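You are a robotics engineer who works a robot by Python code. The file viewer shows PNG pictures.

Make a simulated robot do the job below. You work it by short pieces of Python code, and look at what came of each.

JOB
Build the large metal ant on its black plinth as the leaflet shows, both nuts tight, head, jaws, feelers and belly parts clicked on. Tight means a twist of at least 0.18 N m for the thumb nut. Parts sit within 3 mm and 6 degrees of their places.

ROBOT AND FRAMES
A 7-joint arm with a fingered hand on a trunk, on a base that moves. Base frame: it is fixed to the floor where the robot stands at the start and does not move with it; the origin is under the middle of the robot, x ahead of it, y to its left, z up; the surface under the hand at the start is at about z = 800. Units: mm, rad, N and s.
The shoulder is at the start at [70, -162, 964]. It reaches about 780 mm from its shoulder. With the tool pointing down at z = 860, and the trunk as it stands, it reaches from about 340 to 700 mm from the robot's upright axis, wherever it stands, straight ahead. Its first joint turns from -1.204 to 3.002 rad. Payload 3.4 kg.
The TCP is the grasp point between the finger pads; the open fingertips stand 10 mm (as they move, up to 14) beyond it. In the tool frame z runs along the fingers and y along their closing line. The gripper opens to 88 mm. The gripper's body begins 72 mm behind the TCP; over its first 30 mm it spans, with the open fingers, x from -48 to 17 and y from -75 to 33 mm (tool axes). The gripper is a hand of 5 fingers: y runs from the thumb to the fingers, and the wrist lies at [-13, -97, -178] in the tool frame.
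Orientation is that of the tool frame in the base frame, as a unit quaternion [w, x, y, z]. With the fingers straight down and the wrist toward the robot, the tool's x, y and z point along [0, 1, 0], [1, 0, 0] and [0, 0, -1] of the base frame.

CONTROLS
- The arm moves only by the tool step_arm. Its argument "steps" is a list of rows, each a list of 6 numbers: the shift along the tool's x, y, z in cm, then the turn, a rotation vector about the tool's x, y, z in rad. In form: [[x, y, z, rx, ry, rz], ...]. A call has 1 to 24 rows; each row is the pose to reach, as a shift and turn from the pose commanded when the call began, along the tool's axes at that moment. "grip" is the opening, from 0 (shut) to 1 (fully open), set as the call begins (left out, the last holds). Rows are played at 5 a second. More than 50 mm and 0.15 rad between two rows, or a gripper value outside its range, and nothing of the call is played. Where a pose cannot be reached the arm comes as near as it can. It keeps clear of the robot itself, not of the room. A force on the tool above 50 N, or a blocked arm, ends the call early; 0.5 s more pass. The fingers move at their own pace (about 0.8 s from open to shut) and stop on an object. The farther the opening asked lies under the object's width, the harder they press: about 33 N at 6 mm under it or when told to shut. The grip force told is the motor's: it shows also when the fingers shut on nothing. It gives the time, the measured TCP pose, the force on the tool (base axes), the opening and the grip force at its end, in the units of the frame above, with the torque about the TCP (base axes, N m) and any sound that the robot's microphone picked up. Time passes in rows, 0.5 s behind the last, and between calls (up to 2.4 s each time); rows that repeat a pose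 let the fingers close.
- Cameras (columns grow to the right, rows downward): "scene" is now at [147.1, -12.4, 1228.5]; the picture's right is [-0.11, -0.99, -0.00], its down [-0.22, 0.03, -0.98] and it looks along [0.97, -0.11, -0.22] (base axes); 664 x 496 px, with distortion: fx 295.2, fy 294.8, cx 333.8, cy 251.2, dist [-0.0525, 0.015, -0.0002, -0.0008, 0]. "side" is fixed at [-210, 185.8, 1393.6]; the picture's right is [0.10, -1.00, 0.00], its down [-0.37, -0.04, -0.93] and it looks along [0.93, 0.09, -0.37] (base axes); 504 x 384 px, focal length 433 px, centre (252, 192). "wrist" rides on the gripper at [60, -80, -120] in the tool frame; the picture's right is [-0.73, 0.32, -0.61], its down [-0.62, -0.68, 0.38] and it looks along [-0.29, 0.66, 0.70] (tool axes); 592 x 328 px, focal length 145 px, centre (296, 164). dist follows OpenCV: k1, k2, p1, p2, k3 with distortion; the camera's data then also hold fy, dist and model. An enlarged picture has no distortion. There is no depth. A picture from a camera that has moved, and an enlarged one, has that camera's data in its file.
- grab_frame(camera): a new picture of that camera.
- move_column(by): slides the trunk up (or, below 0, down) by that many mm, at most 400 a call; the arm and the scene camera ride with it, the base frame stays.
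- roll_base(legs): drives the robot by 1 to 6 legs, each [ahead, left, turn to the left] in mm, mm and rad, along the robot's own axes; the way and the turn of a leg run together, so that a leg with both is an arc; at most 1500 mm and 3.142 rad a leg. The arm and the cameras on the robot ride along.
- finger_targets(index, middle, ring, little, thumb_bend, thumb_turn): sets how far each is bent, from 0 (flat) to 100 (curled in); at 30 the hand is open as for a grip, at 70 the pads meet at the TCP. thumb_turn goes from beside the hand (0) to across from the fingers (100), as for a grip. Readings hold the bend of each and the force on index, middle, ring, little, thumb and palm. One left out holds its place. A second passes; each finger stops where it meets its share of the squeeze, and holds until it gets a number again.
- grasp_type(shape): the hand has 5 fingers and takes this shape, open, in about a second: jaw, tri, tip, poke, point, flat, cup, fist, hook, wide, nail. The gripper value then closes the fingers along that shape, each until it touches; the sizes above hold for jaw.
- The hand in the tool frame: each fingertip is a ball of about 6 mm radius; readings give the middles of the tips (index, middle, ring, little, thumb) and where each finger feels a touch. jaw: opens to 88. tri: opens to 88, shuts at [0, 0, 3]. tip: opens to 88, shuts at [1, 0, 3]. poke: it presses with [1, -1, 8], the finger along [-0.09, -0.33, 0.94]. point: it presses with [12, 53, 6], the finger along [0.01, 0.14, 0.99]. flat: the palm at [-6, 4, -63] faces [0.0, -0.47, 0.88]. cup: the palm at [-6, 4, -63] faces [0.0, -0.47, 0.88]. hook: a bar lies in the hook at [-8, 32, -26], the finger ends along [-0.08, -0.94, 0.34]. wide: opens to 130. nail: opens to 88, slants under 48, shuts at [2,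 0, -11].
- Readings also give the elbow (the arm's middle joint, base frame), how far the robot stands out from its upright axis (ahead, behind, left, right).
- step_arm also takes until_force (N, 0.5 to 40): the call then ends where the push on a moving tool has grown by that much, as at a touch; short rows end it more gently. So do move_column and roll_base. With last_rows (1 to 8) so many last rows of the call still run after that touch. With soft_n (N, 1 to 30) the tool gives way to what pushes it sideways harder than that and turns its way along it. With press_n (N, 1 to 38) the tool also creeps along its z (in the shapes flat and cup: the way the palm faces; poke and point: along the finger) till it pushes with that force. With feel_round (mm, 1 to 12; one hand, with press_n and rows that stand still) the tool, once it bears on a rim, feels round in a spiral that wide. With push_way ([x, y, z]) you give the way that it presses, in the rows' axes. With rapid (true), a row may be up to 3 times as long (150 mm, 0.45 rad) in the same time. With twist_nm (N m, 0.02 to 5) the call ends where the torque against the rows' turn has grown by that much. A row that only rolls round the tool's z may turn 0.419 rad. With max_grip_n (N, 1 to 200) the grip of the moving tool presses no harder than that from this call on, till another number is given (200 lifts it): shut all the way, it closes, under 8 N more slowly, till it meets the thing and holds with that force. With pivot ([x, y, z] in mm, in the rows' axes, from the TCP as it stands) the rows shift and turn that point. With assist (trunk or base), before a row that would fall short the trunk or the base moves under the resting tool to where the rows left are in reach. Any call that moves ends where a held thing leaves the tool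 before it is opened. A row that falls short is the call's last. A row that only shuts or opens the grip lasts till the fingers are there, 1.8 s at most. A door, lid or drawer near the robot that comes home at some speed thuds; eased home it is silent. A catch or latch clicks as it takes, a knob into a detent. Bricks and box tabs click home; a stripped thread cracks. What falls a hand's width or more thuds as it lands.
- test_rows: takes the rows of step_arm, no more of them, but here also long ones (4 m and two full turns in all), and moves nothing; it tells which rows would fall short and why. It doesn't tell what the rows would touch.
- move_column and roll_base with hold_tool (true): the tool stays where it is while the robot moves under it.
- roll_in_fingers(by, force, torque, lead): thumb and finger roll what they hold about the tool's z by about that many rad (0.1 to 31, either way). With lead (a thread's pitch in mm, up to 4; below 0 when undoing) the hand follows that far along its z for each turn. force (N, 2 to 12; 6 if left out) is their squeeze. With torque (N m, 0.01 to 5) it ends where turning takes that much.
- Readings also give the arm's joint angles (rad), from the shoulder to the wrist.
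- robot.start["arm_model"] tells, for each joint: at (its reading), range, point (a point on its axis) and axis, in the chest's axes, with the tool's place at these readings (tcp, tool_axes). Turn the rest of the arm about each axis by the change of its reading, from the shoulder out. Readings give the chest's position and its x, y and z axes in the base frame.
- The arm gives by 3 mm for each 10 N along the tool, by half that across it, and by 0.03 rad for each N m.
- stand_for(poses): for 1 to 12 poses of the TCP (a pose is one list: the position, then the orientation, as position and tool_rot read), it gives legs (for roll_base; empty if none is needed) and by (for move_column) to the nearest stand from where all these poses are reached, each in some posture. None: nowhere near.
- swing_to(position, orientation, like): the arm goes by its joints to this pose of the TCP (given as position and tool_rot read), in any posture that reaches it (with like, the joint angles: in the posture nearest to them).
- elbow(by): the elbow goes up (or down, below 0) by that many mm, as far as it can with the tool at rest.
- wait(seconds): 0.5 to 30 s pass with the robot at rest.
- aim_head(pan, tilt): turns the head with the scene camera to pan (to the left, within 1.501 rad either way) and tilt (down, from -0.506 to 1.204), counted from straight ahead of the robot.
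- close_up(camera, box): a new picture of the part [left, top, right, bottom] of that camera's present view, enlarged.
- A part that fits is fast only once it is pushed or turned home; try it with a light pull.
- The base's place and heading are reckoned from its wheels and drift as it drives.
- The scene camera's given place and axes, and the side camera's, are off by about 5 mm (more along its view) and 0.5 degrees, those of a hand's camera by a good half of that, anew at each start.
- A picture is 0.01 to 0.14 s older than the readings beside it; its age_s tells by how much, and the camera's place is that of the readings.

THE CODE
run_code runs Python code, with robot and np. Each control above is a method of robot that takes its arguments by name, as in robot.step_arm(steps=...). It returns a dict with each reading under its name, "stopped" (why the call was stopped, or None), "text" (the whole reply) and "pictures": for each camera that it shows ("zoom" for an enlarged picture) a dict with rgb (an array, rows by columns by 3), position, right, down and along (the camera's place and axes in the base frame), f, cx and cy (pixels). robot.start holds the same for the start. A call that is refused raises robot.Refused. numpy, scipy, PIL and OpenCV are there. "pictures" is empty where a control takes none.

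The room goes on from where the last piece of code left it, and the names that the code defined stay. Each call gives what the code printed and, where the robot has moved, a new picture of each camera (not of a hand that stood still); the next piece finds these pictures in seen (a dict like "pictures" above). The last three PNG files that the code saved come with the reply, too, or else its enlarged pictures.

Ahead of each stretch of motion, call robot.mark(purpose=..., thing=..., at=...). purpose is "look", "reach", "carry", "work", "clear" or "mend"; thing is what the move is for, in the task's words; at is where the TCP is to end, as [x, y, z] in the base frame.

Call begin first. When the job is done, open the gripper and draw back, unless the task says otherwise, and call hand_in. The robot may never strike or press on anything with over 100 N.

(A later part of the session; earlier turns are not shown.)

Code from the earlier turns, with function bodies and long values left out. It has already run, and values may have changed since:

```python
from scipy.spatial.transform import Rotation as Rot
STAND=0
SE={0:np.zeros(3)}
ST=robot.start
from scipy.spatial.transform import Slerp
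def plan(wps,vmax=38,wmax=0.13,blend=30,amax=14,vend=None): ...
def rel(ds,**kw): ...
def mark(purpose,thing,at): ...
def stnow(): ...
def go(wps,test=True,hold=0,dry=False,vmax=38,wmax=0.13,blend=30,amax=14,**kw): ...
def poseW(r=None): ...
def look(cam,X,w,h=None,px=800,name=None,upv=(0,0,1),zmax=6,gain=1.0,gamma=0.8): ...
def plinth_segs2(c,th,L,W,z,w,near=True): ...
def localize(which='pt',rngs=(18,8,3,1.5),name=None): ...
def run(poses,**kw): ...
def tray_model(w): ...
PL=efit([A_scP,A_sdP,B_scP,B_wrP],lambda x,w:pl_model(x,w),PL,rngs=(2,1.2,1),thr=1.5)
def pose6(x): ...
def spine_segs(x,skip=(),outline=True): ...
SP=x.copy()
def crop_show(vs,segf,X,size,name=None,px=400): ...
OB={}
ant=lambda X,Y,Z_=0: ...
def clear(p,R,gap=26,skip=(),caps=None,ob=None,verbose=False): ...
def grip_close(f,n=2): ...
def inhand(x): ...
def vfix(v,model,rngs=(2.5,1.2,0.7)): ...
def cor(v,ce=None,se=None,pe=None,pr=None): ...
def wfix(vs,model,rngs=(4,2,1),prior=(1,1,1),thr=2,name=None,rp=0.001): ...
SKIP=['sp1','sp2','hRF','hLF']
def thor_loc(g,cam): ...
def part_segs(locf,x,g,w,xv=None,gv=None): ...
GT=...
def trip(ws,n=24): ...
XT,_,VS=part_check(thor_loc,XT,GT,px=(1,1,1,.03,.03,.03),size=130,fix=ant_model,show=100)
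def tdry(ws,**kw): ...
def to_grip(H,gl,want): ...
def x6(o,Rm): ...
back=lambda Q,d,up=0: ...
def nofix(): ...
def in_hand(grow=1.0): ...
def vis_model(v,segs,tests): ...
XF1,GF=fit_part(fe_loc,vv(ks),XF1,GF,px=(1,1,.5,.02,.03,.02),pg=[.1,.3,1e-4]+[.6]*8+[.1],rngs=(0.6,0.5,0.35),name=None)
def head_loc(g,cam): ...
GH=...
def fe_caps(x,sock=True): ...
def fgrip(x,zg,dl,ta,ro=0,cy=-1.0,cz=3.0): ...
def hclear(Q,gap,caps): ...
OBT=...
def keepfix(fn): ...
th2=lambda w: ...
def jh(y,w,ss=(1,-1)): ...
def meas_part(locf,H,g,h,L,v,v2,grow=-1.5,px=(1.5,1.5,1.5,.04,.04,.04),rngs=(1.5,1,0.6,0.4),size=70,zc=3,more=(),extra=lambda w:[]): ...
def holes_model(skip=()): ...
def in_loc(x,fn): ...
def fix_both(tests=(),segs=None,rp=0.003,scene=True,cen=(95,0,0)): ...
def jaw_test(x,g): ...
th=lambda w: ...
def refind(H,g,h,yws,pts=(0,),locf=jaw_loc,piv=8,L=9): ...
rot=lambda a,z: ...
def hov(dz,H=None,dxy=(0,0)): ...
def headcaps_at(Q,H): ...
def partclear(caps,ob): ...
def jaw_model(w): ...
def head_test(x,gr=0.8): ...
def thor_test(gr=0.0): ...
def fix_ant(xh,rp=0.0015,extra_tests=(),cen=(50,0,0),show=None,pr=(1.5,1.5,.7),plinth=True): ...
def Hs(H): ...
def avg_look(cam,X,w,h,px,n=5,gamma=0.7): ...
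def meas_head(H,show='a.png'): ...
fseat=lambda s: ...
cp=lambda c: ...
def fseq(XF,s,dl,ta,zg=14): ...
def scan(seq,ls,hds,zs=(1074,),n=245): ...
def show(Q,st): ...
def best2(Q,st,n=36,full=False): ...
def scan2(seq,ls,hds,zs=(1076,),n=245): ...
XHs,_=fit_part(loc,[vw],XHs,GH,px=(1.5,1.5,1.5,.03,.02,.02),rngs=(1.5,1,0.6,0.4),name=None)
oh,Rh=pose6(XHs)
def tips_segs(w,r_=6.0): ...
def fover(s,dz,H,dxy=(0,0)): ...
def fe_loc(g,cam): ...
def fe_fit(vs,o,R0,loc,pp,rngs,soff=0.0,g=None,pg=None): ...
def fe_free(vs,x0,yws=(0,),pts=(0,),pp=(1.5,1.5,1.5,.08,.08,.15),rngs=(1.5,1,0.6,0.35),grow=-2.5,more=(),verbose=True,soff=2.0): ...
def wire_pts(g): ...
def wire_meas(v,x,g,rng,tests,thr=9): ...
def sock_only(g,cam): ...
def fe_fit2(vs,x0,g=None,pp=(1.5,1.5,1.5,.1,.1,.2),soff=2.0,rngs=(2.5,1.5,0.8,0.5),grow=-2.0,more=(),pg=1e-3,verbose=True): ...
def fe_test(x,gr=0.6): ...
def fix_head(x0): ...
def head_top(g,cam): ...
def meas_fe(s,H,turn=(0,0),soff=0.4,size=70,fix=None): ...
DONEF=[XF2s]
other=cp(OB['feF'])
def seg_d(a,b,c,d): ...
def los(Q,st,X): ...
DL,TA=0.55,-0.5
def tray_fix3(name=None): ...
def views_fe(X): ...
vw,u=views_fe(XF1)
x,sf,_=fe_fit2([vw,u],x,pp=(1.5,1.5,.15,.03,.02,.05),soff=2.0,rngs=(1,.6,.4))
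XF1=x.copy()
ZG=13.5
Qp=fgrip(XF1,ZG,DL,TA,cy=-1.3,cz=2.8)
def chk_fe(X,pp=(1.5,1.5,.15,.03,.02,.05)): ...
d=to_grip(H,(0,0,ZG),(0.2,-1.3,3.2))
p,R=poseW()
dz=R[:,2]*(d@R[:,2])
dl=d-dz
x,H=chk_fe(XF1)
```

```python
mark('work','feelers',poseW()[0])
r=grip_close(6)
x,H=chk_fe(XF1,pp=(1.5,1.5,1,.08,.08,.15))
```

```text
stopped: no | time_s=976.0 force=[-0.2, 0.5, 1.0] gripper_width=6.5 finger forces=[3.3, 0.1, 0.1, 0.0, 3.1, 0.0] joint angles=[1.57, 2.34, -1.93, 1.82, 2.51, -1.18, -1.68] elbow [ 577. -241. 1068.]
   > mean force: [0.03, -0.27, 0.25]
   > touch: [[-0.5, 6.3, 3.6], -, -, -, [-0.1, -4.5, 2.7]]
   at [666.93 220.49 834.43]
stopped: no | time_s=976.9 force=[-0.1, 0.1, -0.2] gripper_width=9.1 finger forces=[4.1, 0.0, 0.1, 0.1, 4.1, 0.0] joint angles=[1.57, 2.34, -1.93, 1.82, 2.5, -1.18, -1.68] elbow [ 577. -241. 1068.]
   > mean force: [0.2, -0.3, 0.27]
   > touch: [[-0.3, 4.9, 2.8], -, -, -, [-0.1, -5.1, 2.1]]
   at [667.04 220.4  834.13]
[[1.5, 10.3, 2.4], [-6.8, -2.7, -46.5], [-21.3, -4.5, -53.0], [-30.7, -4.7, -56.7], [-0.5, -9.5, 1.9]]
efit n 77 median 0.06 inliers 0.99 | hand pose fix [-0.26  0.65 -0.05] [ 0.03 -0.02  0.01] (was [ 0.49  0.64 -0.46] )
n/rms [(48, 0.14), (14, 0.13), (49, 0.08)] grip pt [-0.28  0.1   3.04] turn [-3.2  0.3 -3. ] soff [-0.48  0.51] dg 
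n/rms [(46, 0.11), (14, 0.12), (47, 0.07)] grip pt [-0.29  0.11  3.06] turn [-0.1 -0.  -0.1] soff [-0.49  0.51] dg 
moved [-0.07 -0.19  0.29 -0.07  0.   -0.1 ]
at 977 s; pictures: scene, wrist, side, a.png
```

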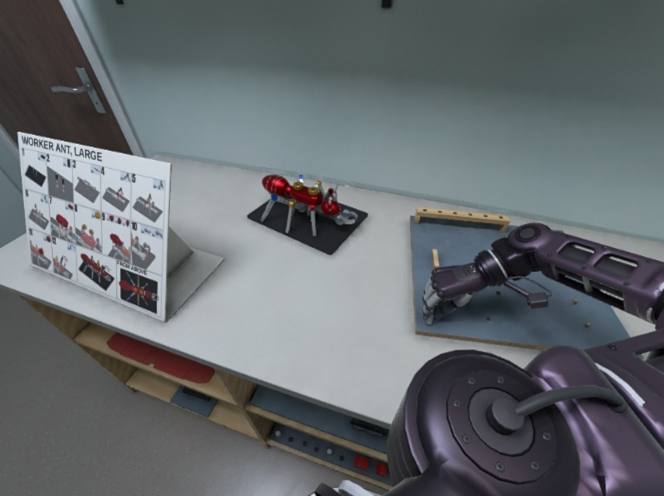

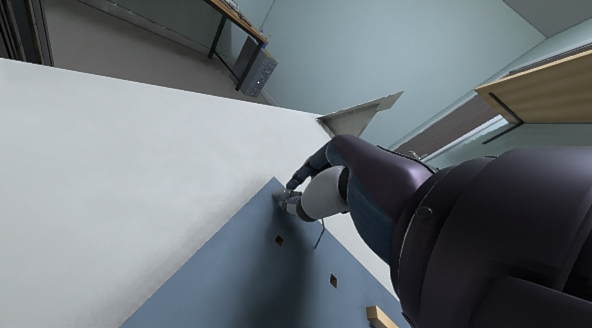

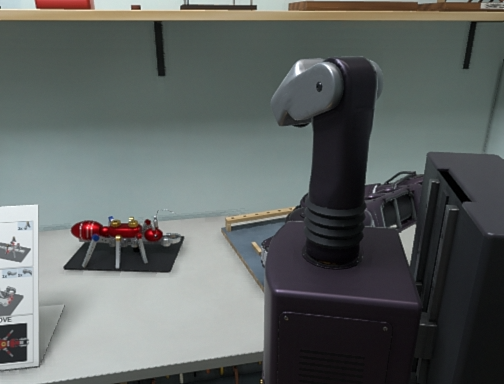

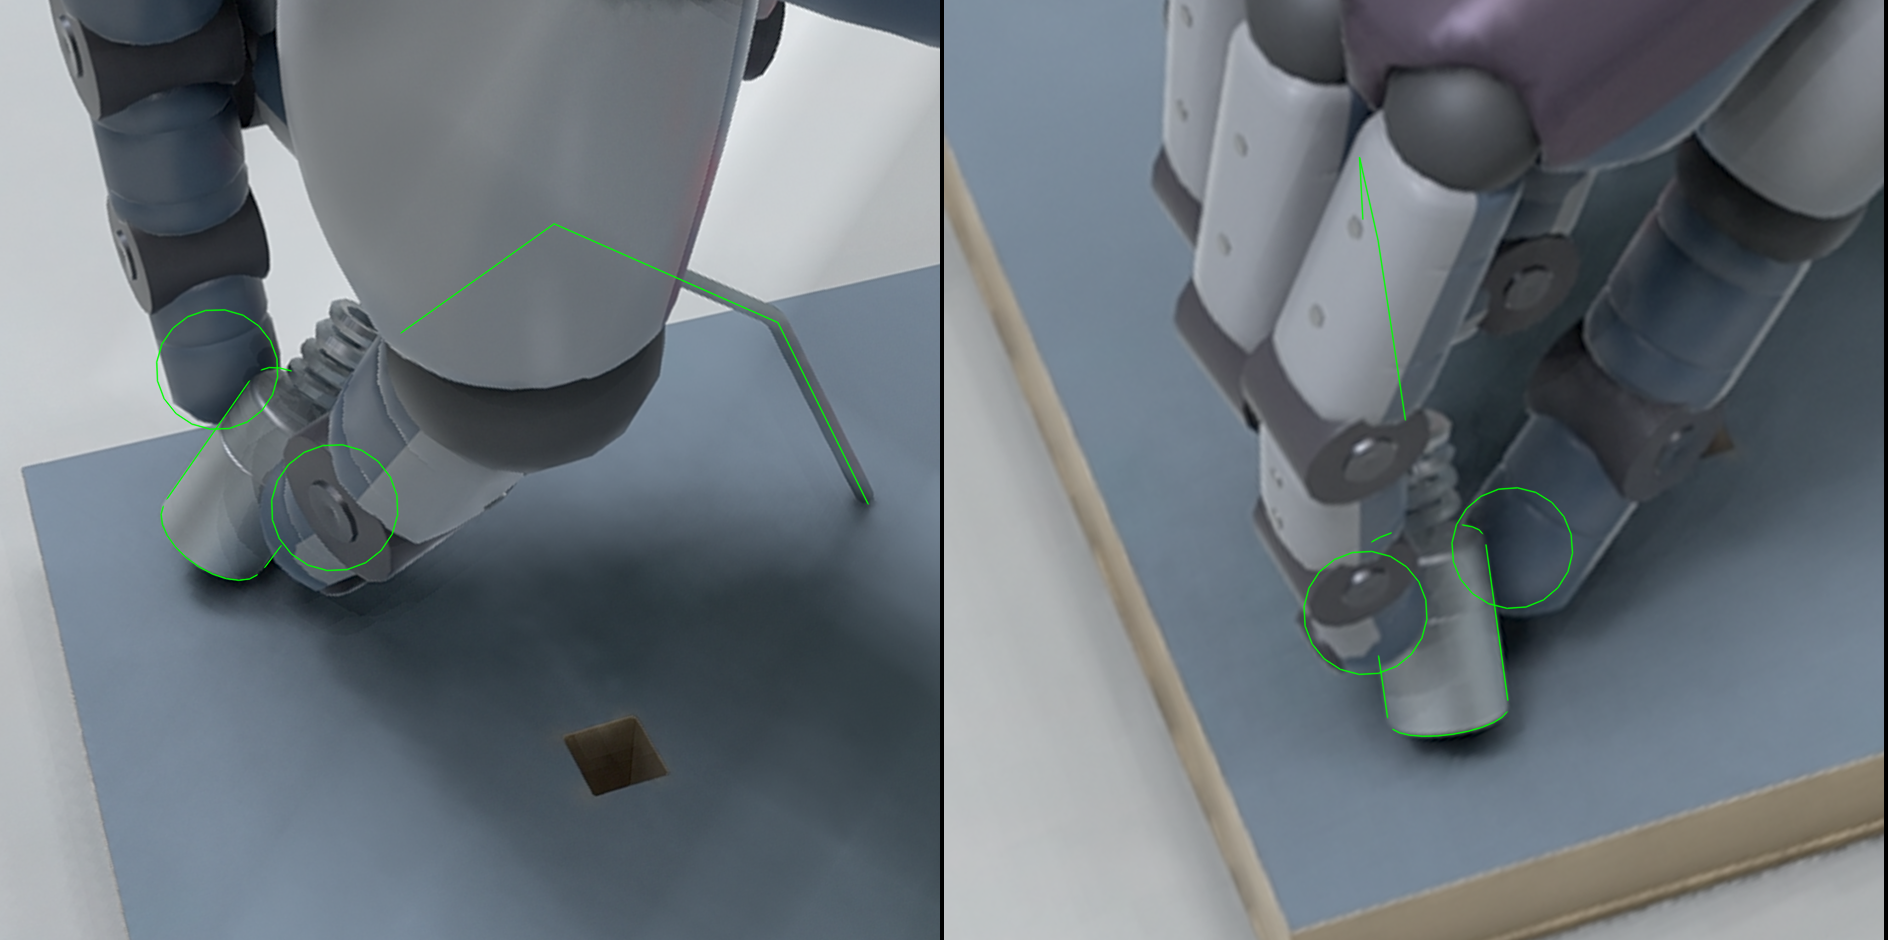

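```python
HF=H;OBT.pop('fe1',None)
SEt=SE[STAND].copy()
vs=localize('p',rngs=(8,5,3,1.5),name='b.png')
p,R=poseW();Qs=fover(-1,0,HF);Qh=fover(-1,30,HF,dxy=(2,-7))
rs=Slerp([0,1],Rot.from_matrix([R,Qs[1]]))
ws=[(p+[0,0,42],R),(p*0.55+Qh[0]*0.45+[-8,0,50],rs(0.55).as_matrix()),(Qh[0]+[-26,-22,16],Qh[1]),Qh]
print(tdry(ws,blend=24,vmax=32,wmax=0.11),[best2(fover(-1,z,HF),stnow()) for z in (30,15,0,-4)],trip(ws+[fover(-1,15,HF),fover(-1,-4,HF)]))
def held_caps(Q,H): return fe_caps(x6(Q[0]+Q[1]@H[0],Q[1]@H[1]))
for Q in plan(ws,blend=24,vmax=32,wmax=0.11,amax=10): print(np.round(Q[0]),clear(*Q,gap=20,ob={**OB,**OBT}),partclear(held_caps(Q,HF),{**OB,**OBT}))
print([(z,round(hclear(fover(-1,z,HF),20,other),1)) for z in (30,20,12,6,0)])
```

```text
efit n 61 median 0.03 inliers 0.82 | stand 14 change [2.6  3.32] -0.020777335618550528 base [248.43  25.07   0.  ] 1.496867877686512
(21, 'every row is in reach') [0.24, 0.24, 0.2, 0.19] every row is in reach
[670. 224. 842.] [(11.8, 'floor')] [(77.4, 'bars'), (235.3, 'rack')]
[670. 224. 859.] [(29.2, 'floor')] [(79.7, 'bars'), (234.1, 'rack')]
[673. 234. 879.] [(49.7, 'floor')] [(82.6, 'bars'), (228.0, 'rack')]
[678. 249. 885.] [(55.5, 'floor')] [(80.7, 'bars'), (219.1, 'rack')]
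[683. 265. 890.] [(61.1, 'floor')] [(81.3, 'bars'), (211.1, 'rack')]
[688. 280. 895.] [(66.7, 'floor')] [(84.3, 'bars'), (204.1, 'rack')]
[693. 296. 901.] [(72.3, 'floor')] [(89.5, 'bars'), (198.1, 'rack')]
[697. 311. 906.] [(77.8, 'floor')] [(96.5, 'bars'), (193.2, 'rack')]
[702. 327. 911.] [(83.4, 'floor')] [(104.9, 'bars'), (185.0, 'jawR')]
[707. 342. 917.] [(88.9, 'floor')] [(114.5, 'bars'), (171.0, 'jawR')]
[712. 358. 922.] [(94.4, 'floor')] [(125.1, 'bars'), (157.6, 'jawR')]
[718. 375. 926.] [(98.9, 'floor')] [(136.4, 'bars'), (143.3, 'jawR')]
[724. 394. 929.] [(101.6, 'floor')] [(126.8, 'jawR'), (131.9, 'feF')]
[730. 415. 931.] [(97.7, 'feF')] [(111.1, 'jawR'), (113.8, 'feF')]
[736. 435. 933.] [(83.4, 'feF')] [(96.9, 'feF'), (97.5, 'jawR')]
[743. 455. 935.] [(70.7, 'feF')] [(81.7, 'feF'), (86.7, 'jawR')]
[749. 475. 938.] [(60.2, 'feF')] [(69.1, 'feF'), (78.3, 'jawR')]
[755. 496. 940.] [(50.7, 'feF')] [(60.2, 'feF'), (73.6, 'head')]
[762. 516. 942.] [(43.6, 'feF')] [(52.0, 'feF'), (59.9, 'head')]
[776. 536. 936.] [(29.2, 'feF')] [(37.1, 'feF'), (41.7, 'head')]
[787. 545. 930.] [(19.3, 'feF')] [(24.4, 'feF'), (30.4, 'head')]
[791. 548. 927.] [(16.3, 'feF')] [(19.4, 'feF'), (26.8, 'head')]
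[(30, 11.6), (20, 5.9), (12, 4.7), (6, 3.3), (0, 2.8)]
at 977 s; pictures: scene, wrist, side, b.png
```

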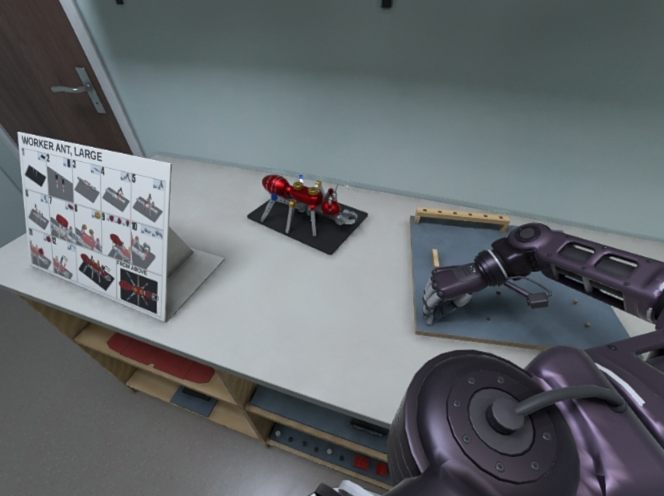

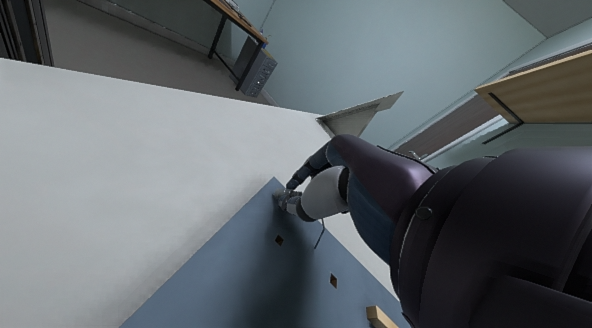

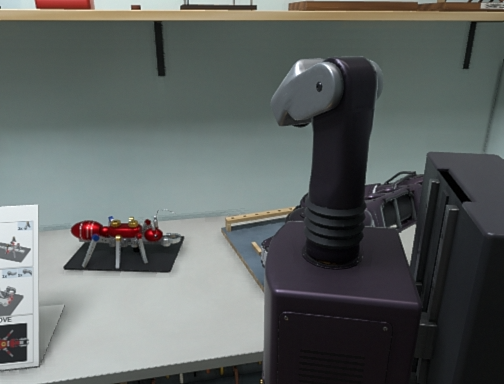

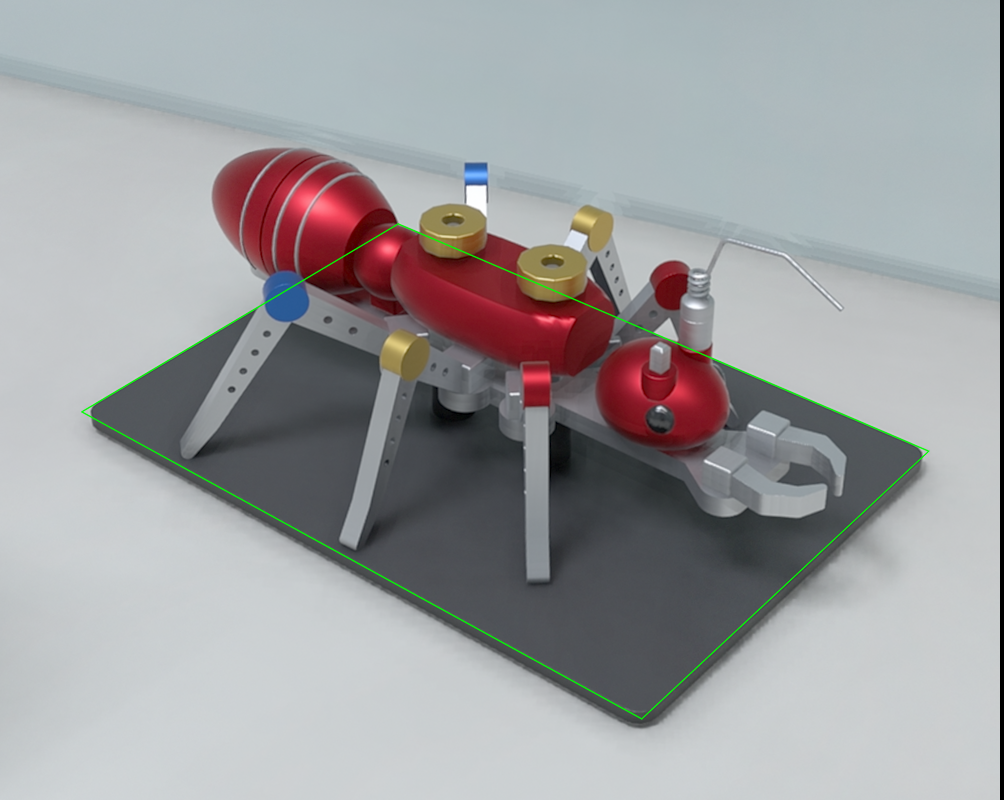

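```python
mark('carry','feelers',Qs[0])
r=go(ws,blend=24,vmax=32,wmax=0.11,amax=10,grip=0,max_grip_n=6.5)
print(ST['fingertips'])
assert not r['stopped']
x,H=meas_fe(-1,HF)
```

```text
stopped: no | time_s=983.1 force=[0.8, 0.1, -0.6] gripper_width=9.8 finger forces=[2.0, 0.0, 0.0, 0.0, 1.9, 0.1] joint angles=[-0.85, 2.31, 0.29, 1.38, 1.3, -1.18, 1.19] elbow [ 695.  115. 1198.]
   > touch: [[-0.9, 4.7, 4.8], -, -, -, [-1.4, -5.7, 3.5]]
   at [790.79 547.67 930.26] off [ 0.15 -0.78  2.87] deg [ 0.19  0.17 -0.09]
[[0.9, 8.9, 2.7], [-7.4, -2.6, -45.6], [-21.0, -5.0, -51.3], [-31.3, -5.6, -55.8], [-0.5, -9.5, 1.9]]
efit n 639 median 0.14 inliers 0.94 | hand pose fix [0.94 1.06 0.27] [-0.06  0.15 -0.27] (was [ 0.28  0.55 -0.24] )
efit n 165 median 0.09 inliers 1.00 | hand pose fix [0.56 1.2  0.56] [-0.06  0.15 -0.27] (was [0.94 1.06 0.27] )
scene fix [ 1.25 -0.44]
n/rms [(50, 0.17), (16, 0.09), (43, 0.16), (30, 0.09)] grip pt [-2.08 -0.52  4.07] turn [-2.9  2.3 -0.4] soff [0.4  0.13] dg 
n/rms [(48, 0.12), (16, 0.09), (42, 0.12), (30, 0.1)] grip pt [-2.12 -0.43  4.2 ] turn [-0.1 -0.  -0.1] soff [0.3  0.11] dg 
off seat [ 3.62 -6.65 33.62] peg tip [ 3.62 -6.65 33.62] deg about x,y,z [-3.3  2.4 -0.9]
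at 983 s; pictures: scene, wrist, side, a.png
```

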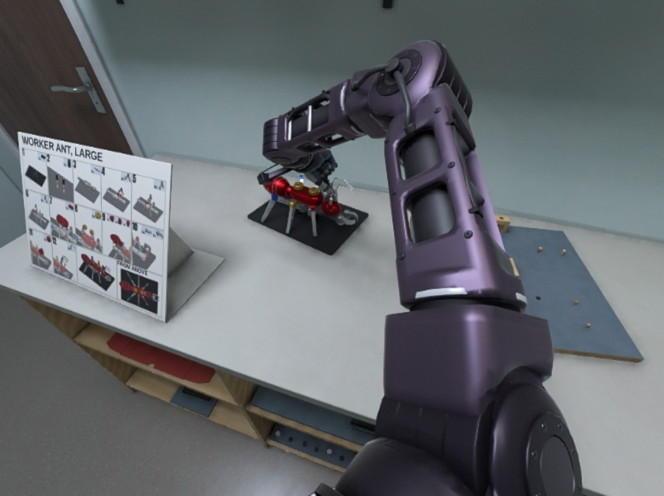

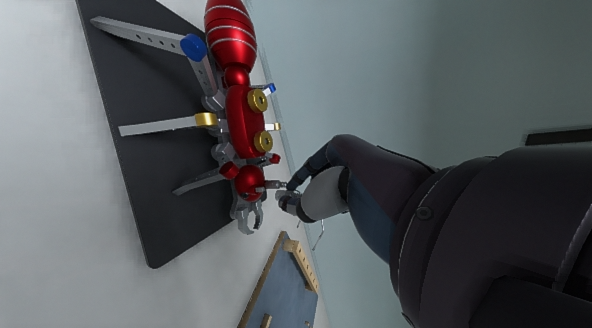

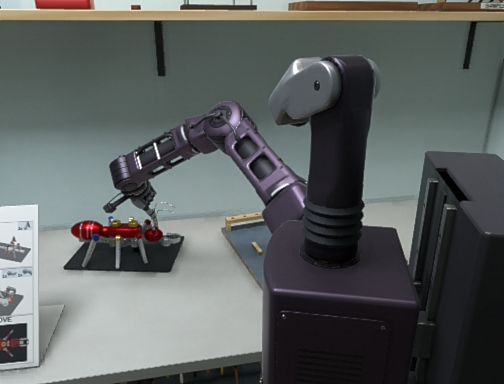

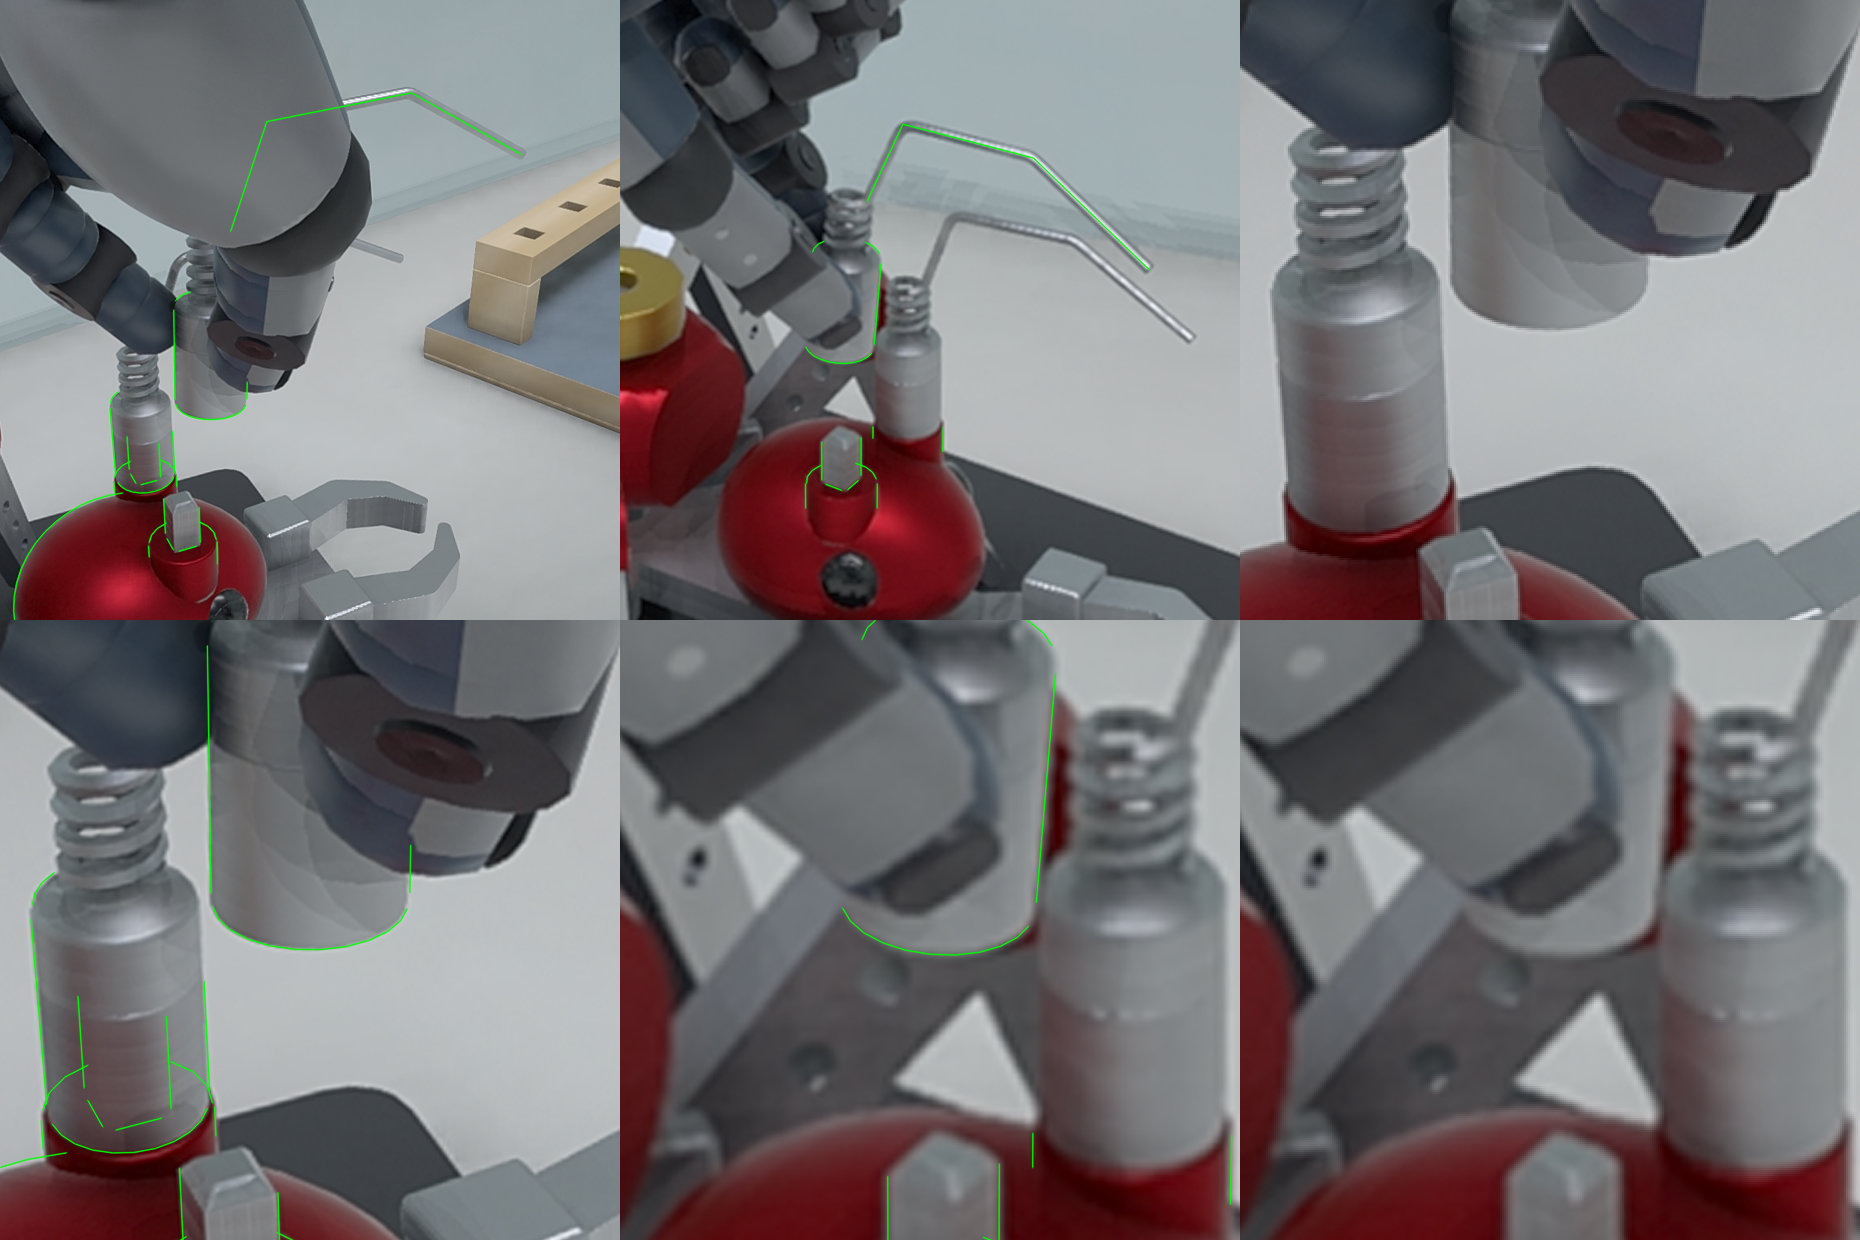

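```python
def fix_head(x0):
    nofix();tests=[in_hand(0.5),fe_test(x0,1.5)]+[fe_test(a) for a in DONEF]
    v=look('wrist',ant(50,0,10),240,220,px=1400,gamma=0.7)
    segs=vis_model(v,spine_segs(SP,skip=SKIP)+part_segs(thor_loc,XT,GT,cor(v))+plinth_segs2(PL[:2],PL[2],PL[3],PL[4],PL[5],cor(v),False),tests+[head_test(XHs,1.0)])(None)
    hs=vis_model(v,part_segs(head_loc,XHs,GH,cor(v)),tests)(None)
    wfix([v],lambda w:segs+hs*2,rngs=(4,2,1.2,0.8,0.5),prior=(2,2,1),rp=0.002)
    vw=look('wrist',x0[:3]+pose6(x0)[1]@[18,0,14],125,125,px=1500,gamma=0.7)
    mm=lambda v_:vis_model(v_,part_segs(head_top,XHs,GH,cor(v_)),tests)(None)+vis_model(v_,sum([part_segs(sock_only,a,GF,cor(v_)) for a in DONEF],[]),tests[:2])(None)
    hw=mm(vw);wfix([vw],lambda w:hw,rngs=(1,0.6,0.4),prior=(.3,.3,.3),rp=0.0003)
    u=avg_look('scene',x0[:3]+pose6(x0)[1]@[18,0,8],130,130,1300,n=3)
    hu=mm(u);print('scene fix',vfix(u,lambda w:hu,rngs=(3,2,1.2,0.7,0.4)))
    return vw,u,(lambda w:hw if w['cam']=='wrist' else hu)
Q=fover(-1,15.5,H)
print([(z,round(hclear(fover(-1,z,H),19,other),1),best2(fover(-1,z,H),stnow())) for z in (15,8,0,-4)],clear(*fover(-1,0,H),gap=19,verbose=True),trip([Q,fover(-1,-4,H)]))
r=go([fover(-1,22,H,dxy=(0.5,-1.5)),Q],vmax=8,amax=4,wmax=0.03,blend=5)
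print(ST['fingertips'])
x,H=meas_fe(-1,H)
```

```text
[(15, 6.7, 0.19), (8, 5.8, 0.18), (0, 4.7, 0.18), (-4, 4.7, 0.18)] [(4.8, 'feF'), (6.1, 'head'), (15.3, 'nutF')] every row is in reach
stopped: no | time_s=984.4 force=[0.4, 0.1, 0.9] gripper_width=9.8 finger forces=[2.0, 0.0, 0.1, 0.0, 1.9, 0.0] joint angles=[-0.94, 2.34, 0.29, 1.34, 1.26, -1.16, 1.21] elbow [ 691.  134. 1186.]
   > touch: [[-0.4, 5.3, 4.4], -, -, -, [-0.6, -4.7, 3.3]]
   at [798.12 553.38 910.78] off [ 1.59  0.45 -1.95] deg [0.15 0.03 0.44]
[[0.9, 8.9, 2.7], [-7.4, -2.6, -45.6], [-21.0, -5.0, -51.3], [-31.3, -5.6, -55.8], [-0.5, -9.5, 1.9]]
efit n 573 median 0.12 inliers 0.94 | hand pose fix [ 1.3  -0.15 -0.26] [-0.08 -0.12 -0.17] (was [ 1.12 -0.02 -0.82] )
efit n 76 median 0.08 inliers 1.00 | hand pose fix [ 1.26 -0.14 -0.25] [-0.08 -0.12 -0.17] (was [ 1.3  -0.15 -0.26] )
scene fix [ 1.19 -0.59]
n/rms [(47, 0.34), (16, 0.09), (41, 0.17), (25, 0.18)] grip pt [-1.94 -0.64  3.89] turn [0.1 0.3 0.3] soff [ 0.41 -0.1 ] dg 
n/rms [(42, 0.13), (16, 0.08), (39, 0.12), (24, 0.16)] grip pt [-2.05 -0.52  4.02] turn [-0.2 -0.  -0.2] soff [ 0.24 -0.08] dg 
off seat [-0.43  1.61 14.22] peg tip [-0.43  1.61 14.22] deg about x,y,z [0.  0.3 0.4]
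at 984 s; pictures: scene, wrist, side, a.png
```

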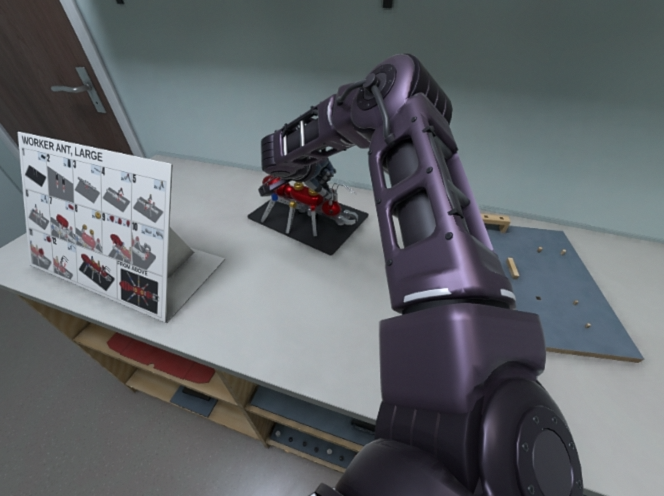

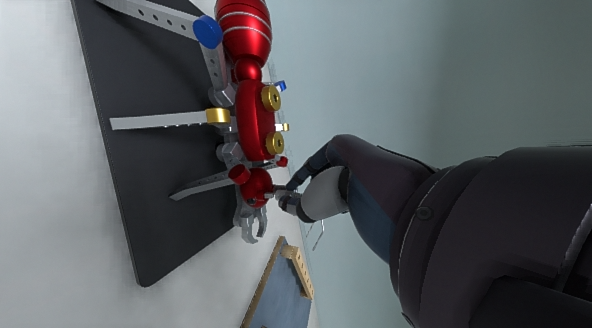

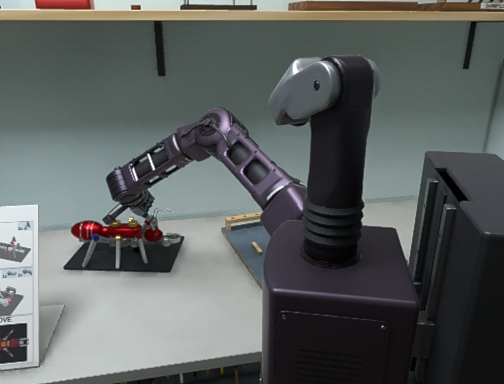

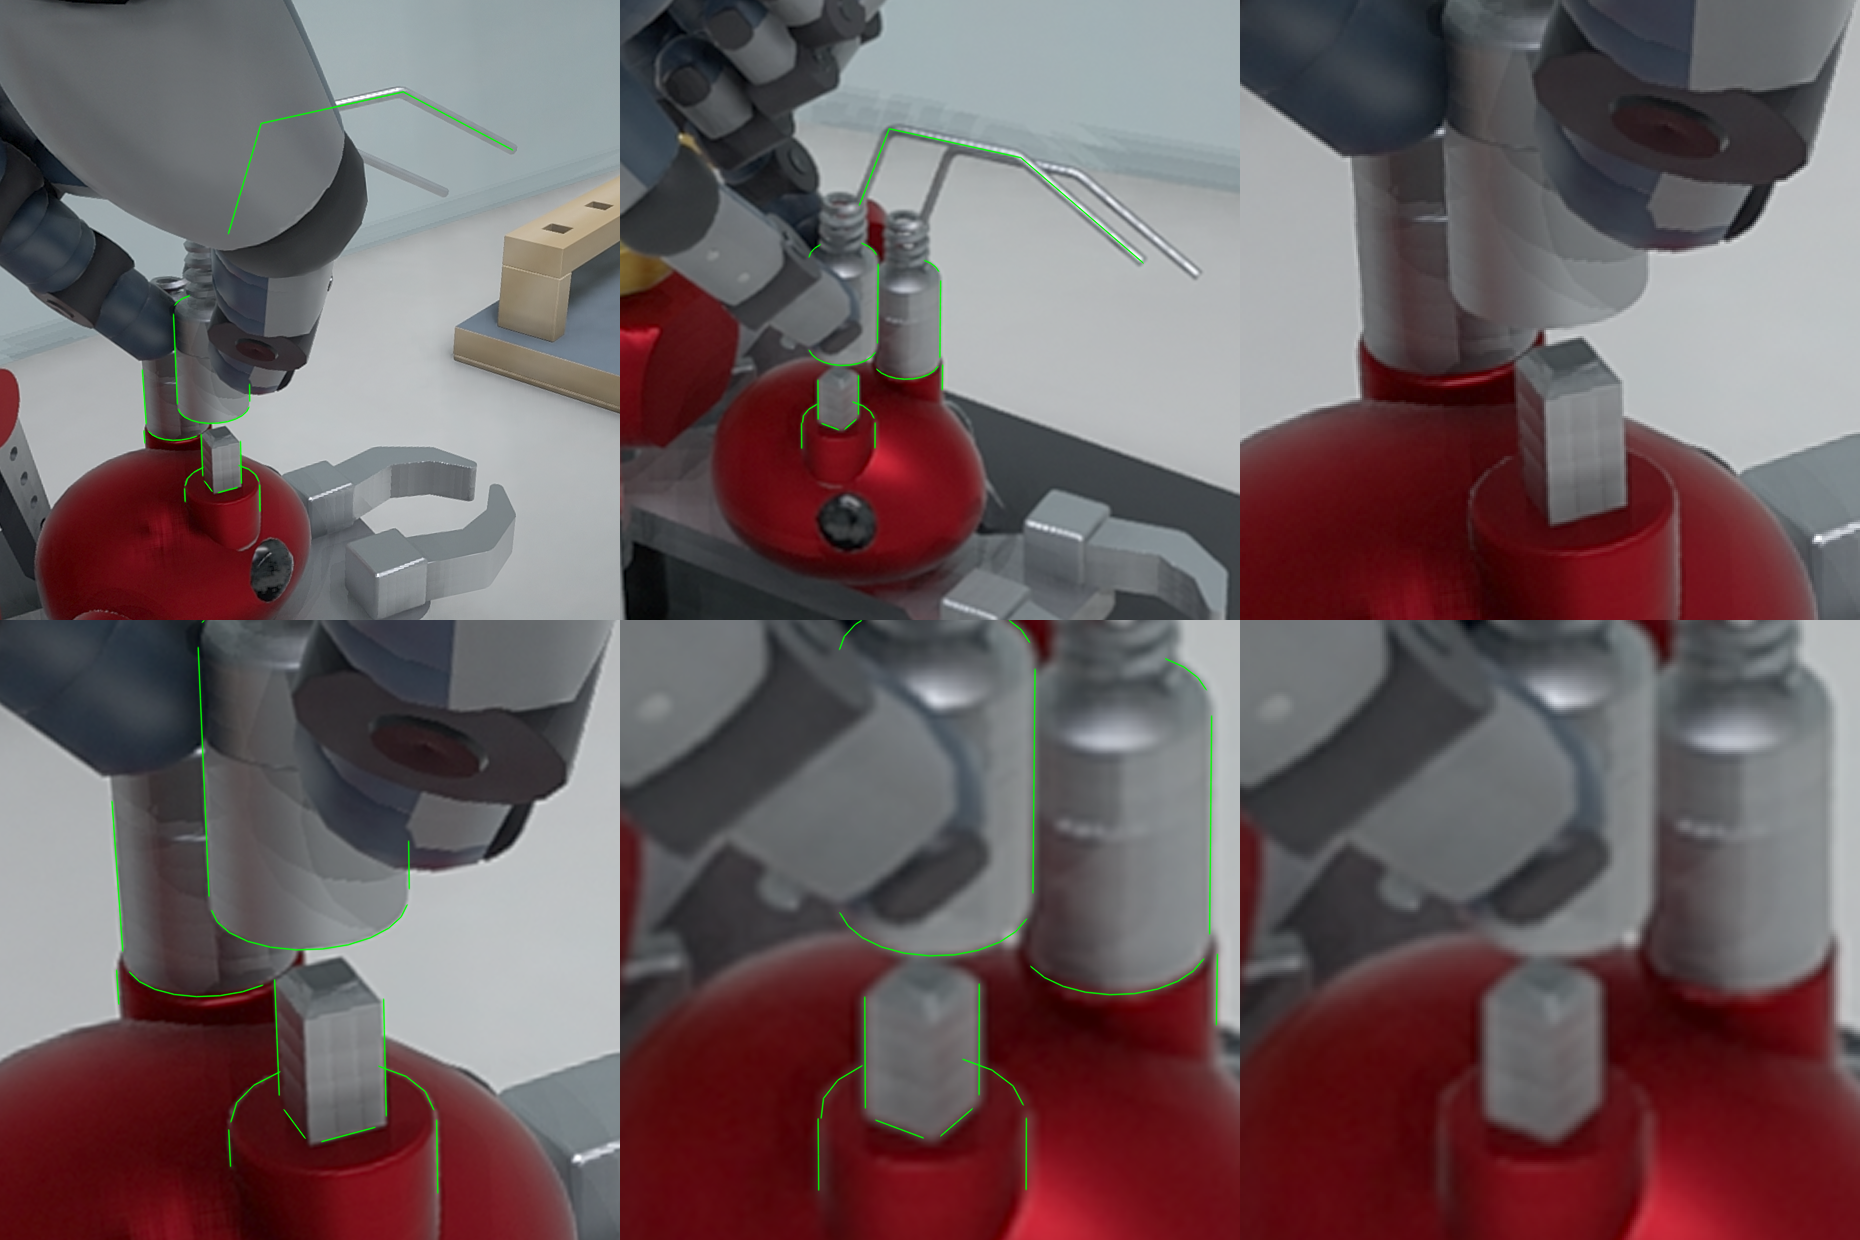

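```python
r=run([fover(-1,13.6,H,dxy=(-0.1,0.4)),fover(-1,13.0,H)])
x,H=meas_fe(-1,H)
```

```text
stopped: no | time_s=985.2 force=[1.0, -0.1, -1.1] gripper_width=9.8 finger forces=[2.0, 0.1, 0.1, 0.1, 1.8, 0.2] joint angles=[-0.95, 2.35, 0.29, 1.34, 1.27, -1.17, 1.22] elbow [ 695.  137. 1189.]
   > touch: [[-1.4, 4.3, 3.8], -, -, -, [-1.4, -5.1, 4.3]]
   at [794.55 553.23 908.3 ] off [-2.14  0.34 -1.82] deg [-0.12 -0.17 -0.09]
efit n 565 median 0.11 inliers 0.90 | hand pose fix [ 0.43 -1.35  1.19] [ 0.04 -0.1  -0.02] (was [-0.15 -0.74  0.2 ] )
efit n 62 median 0.07 inliers 1.00 | hand pose fix [ 0.44 -1.34  1.21] [ 0.04 -0.1  -0.02] (was [ 0.43 -1.35  1.19] )
scene fix [ 1.18 -0.44]
n/rms [(46, 0.21), (16, 0.1), (47, 0.15), (21, 0.06)] grip pt [-1.98 -0.59  3.94] turn [ 0.1 -0.   0.1] soff [0.32 0.03] dg 
n/rms [(46, 0.14), (16, 0.11), (46, 0.11), (22, 0.08)] grip pt [-2.06 -0.5   4.06] turn [-0.1 -0.  -0.1] soff [0.2  0.04] dg 
off seat [ 0.23 -1.45 12.19] peg tip [ 0.23 -1.45 12.19] deg about x,y,z [ 0.2 -0.1 -0.2]
at 985 s; pictures: scene, wrist, side, a.png
```

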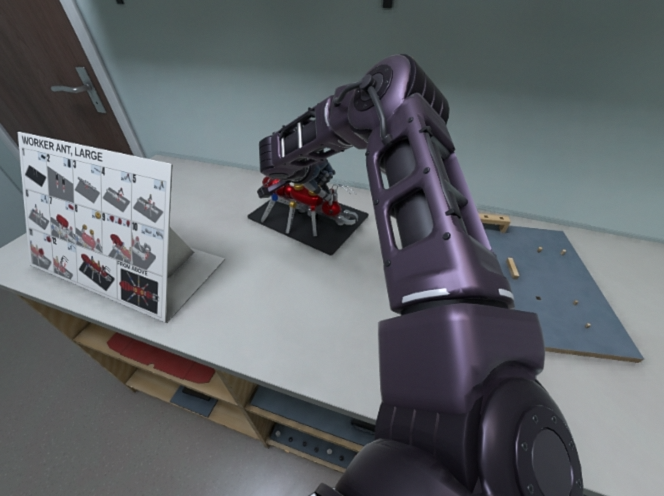

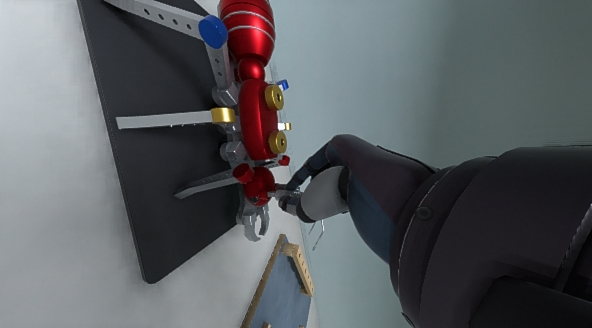

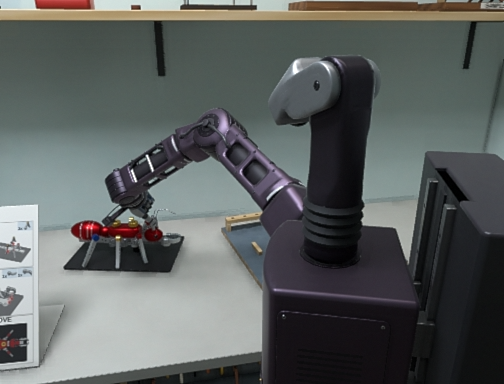

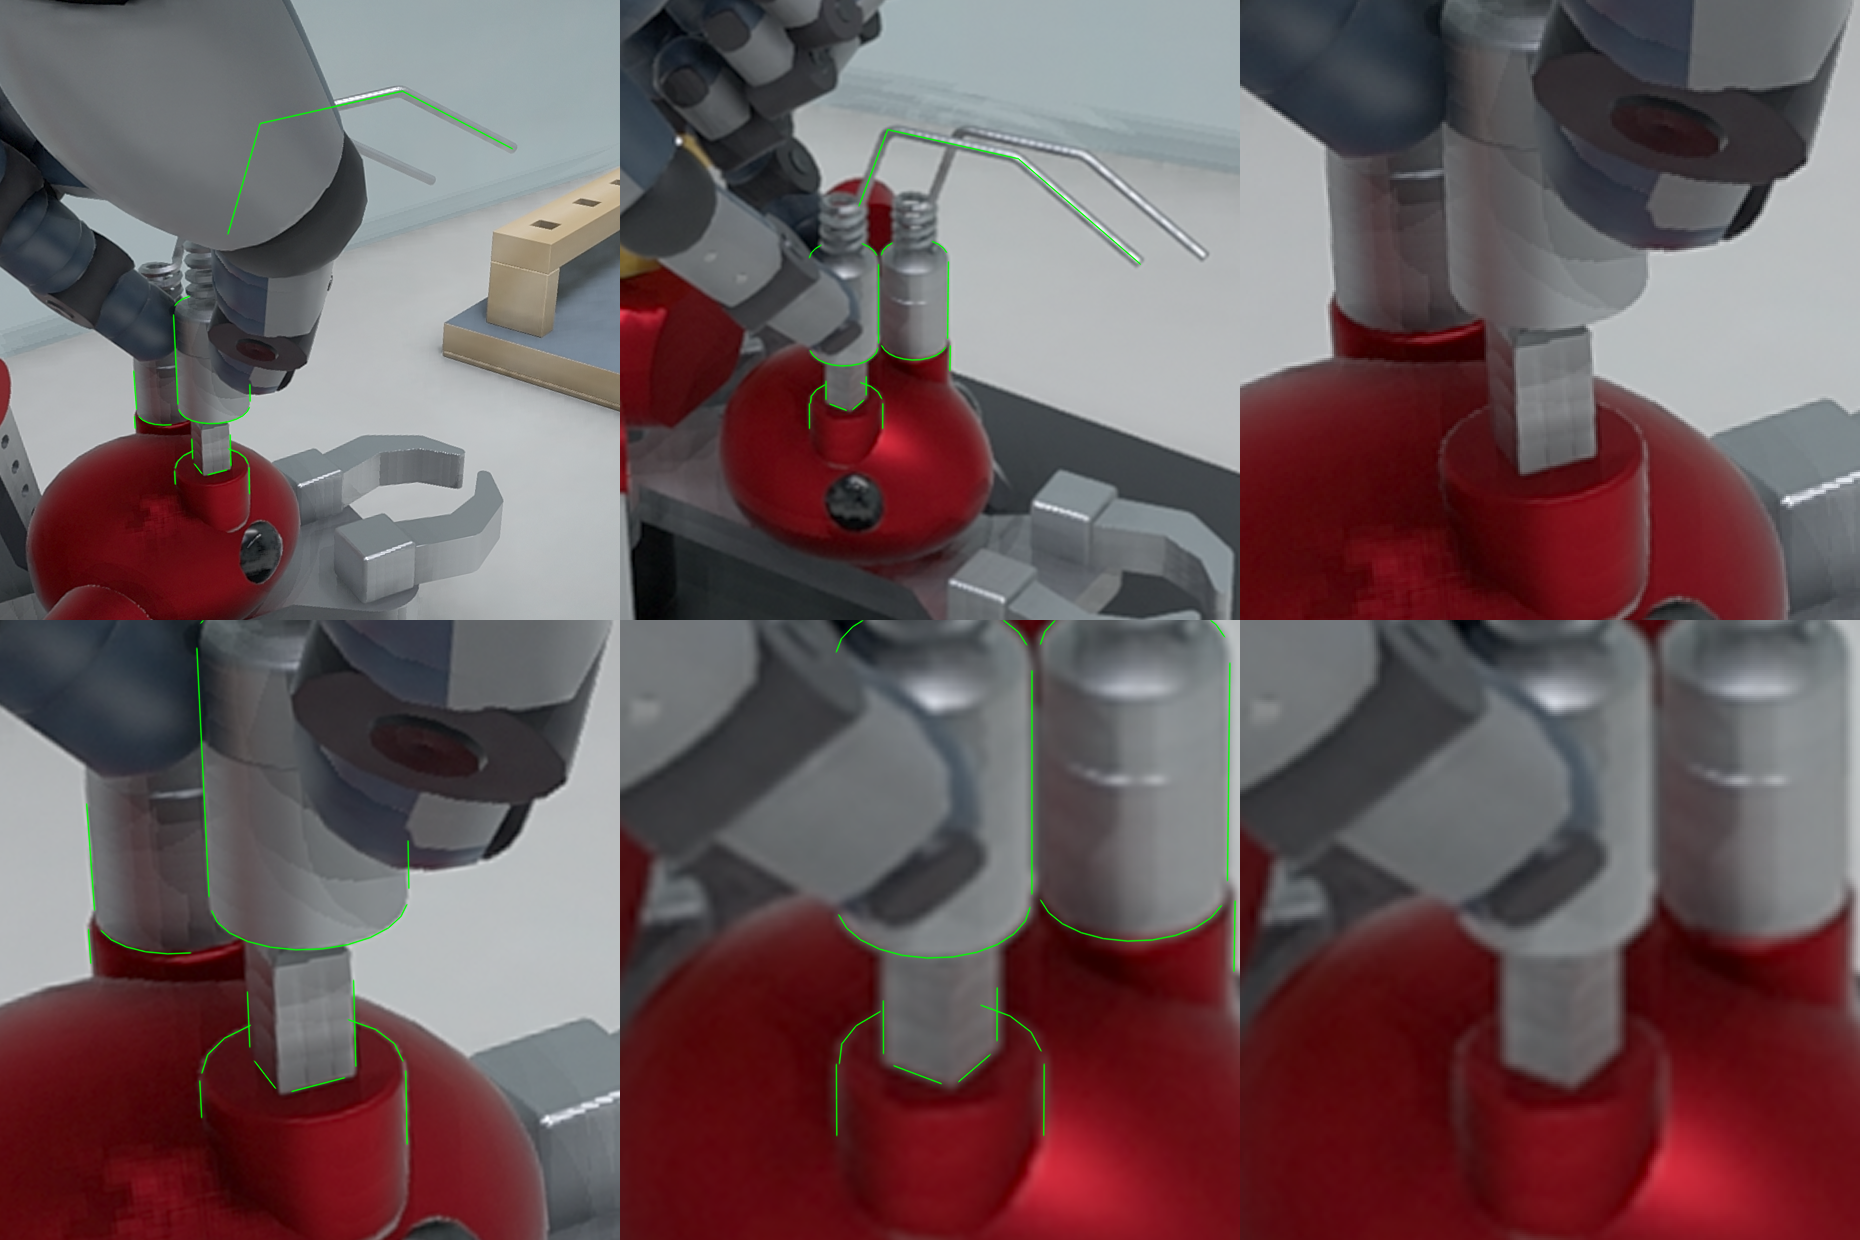

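```python
r=rel([Rh@[-0.15,1.0,-0.3]])
x,H=meas_fe(-1,H)
```

```text
stopped: no | time_s=985.7 force=[-0.9, 0.1, -0.8] gripper_width=9.8 finger forces=[1.9, 0.0, 0.0, 0.0, 1.9, 0.0] joint angles=[-0.95, 2.35, 0.29, 1.34, 1.27, -1.17, 1.22] elbow [ 696.  136. 1185.]
   > touch: [[-1.7, 4.7, 3.7], -, -, -, [-0.3, -5.3, 4.1]]
   at [796.68 553.03 907.81]
efit n 544 median 0.11 inliers 0.92 | hand pose fix [0.8 0.2 1.1] [ 0.03 -0.12 -0.09] (was [ 0.57  0.78 -0.09] )
efit n 59 median 0.09 inliers 1.00 | hand pose fix [0.76 0.19 1.06] [ 0.03 -0.12 -0.09] (was [0.8 0.2 1.1] )
scene fix [ 1.11 -0.57]
n/rms [(47, 0.2), (16, 0.1), (47, 0.13), (20, 0.05)] grip pt [-2.   -0.55  4.02] turn [ 0.1 -0.   0. ] soff [ 0.25 -0.12] dg 
n/rms [(43, 0.13), (16, 0.11), (46, 0.11), (21, 0.06)] grip pt [-2.04 -0.5   4.08] turn [ 0. -0.  0.] soff [ 0.2  -0.11] dg 
off seat [ 0.52  0.32 11.82] peg tip [ 0.52  0.32 11.82] deg about x,y,z [ 0.4 -0.2 -0.1]
at 986 s; pictures: scene, wrist, side, a.png
```

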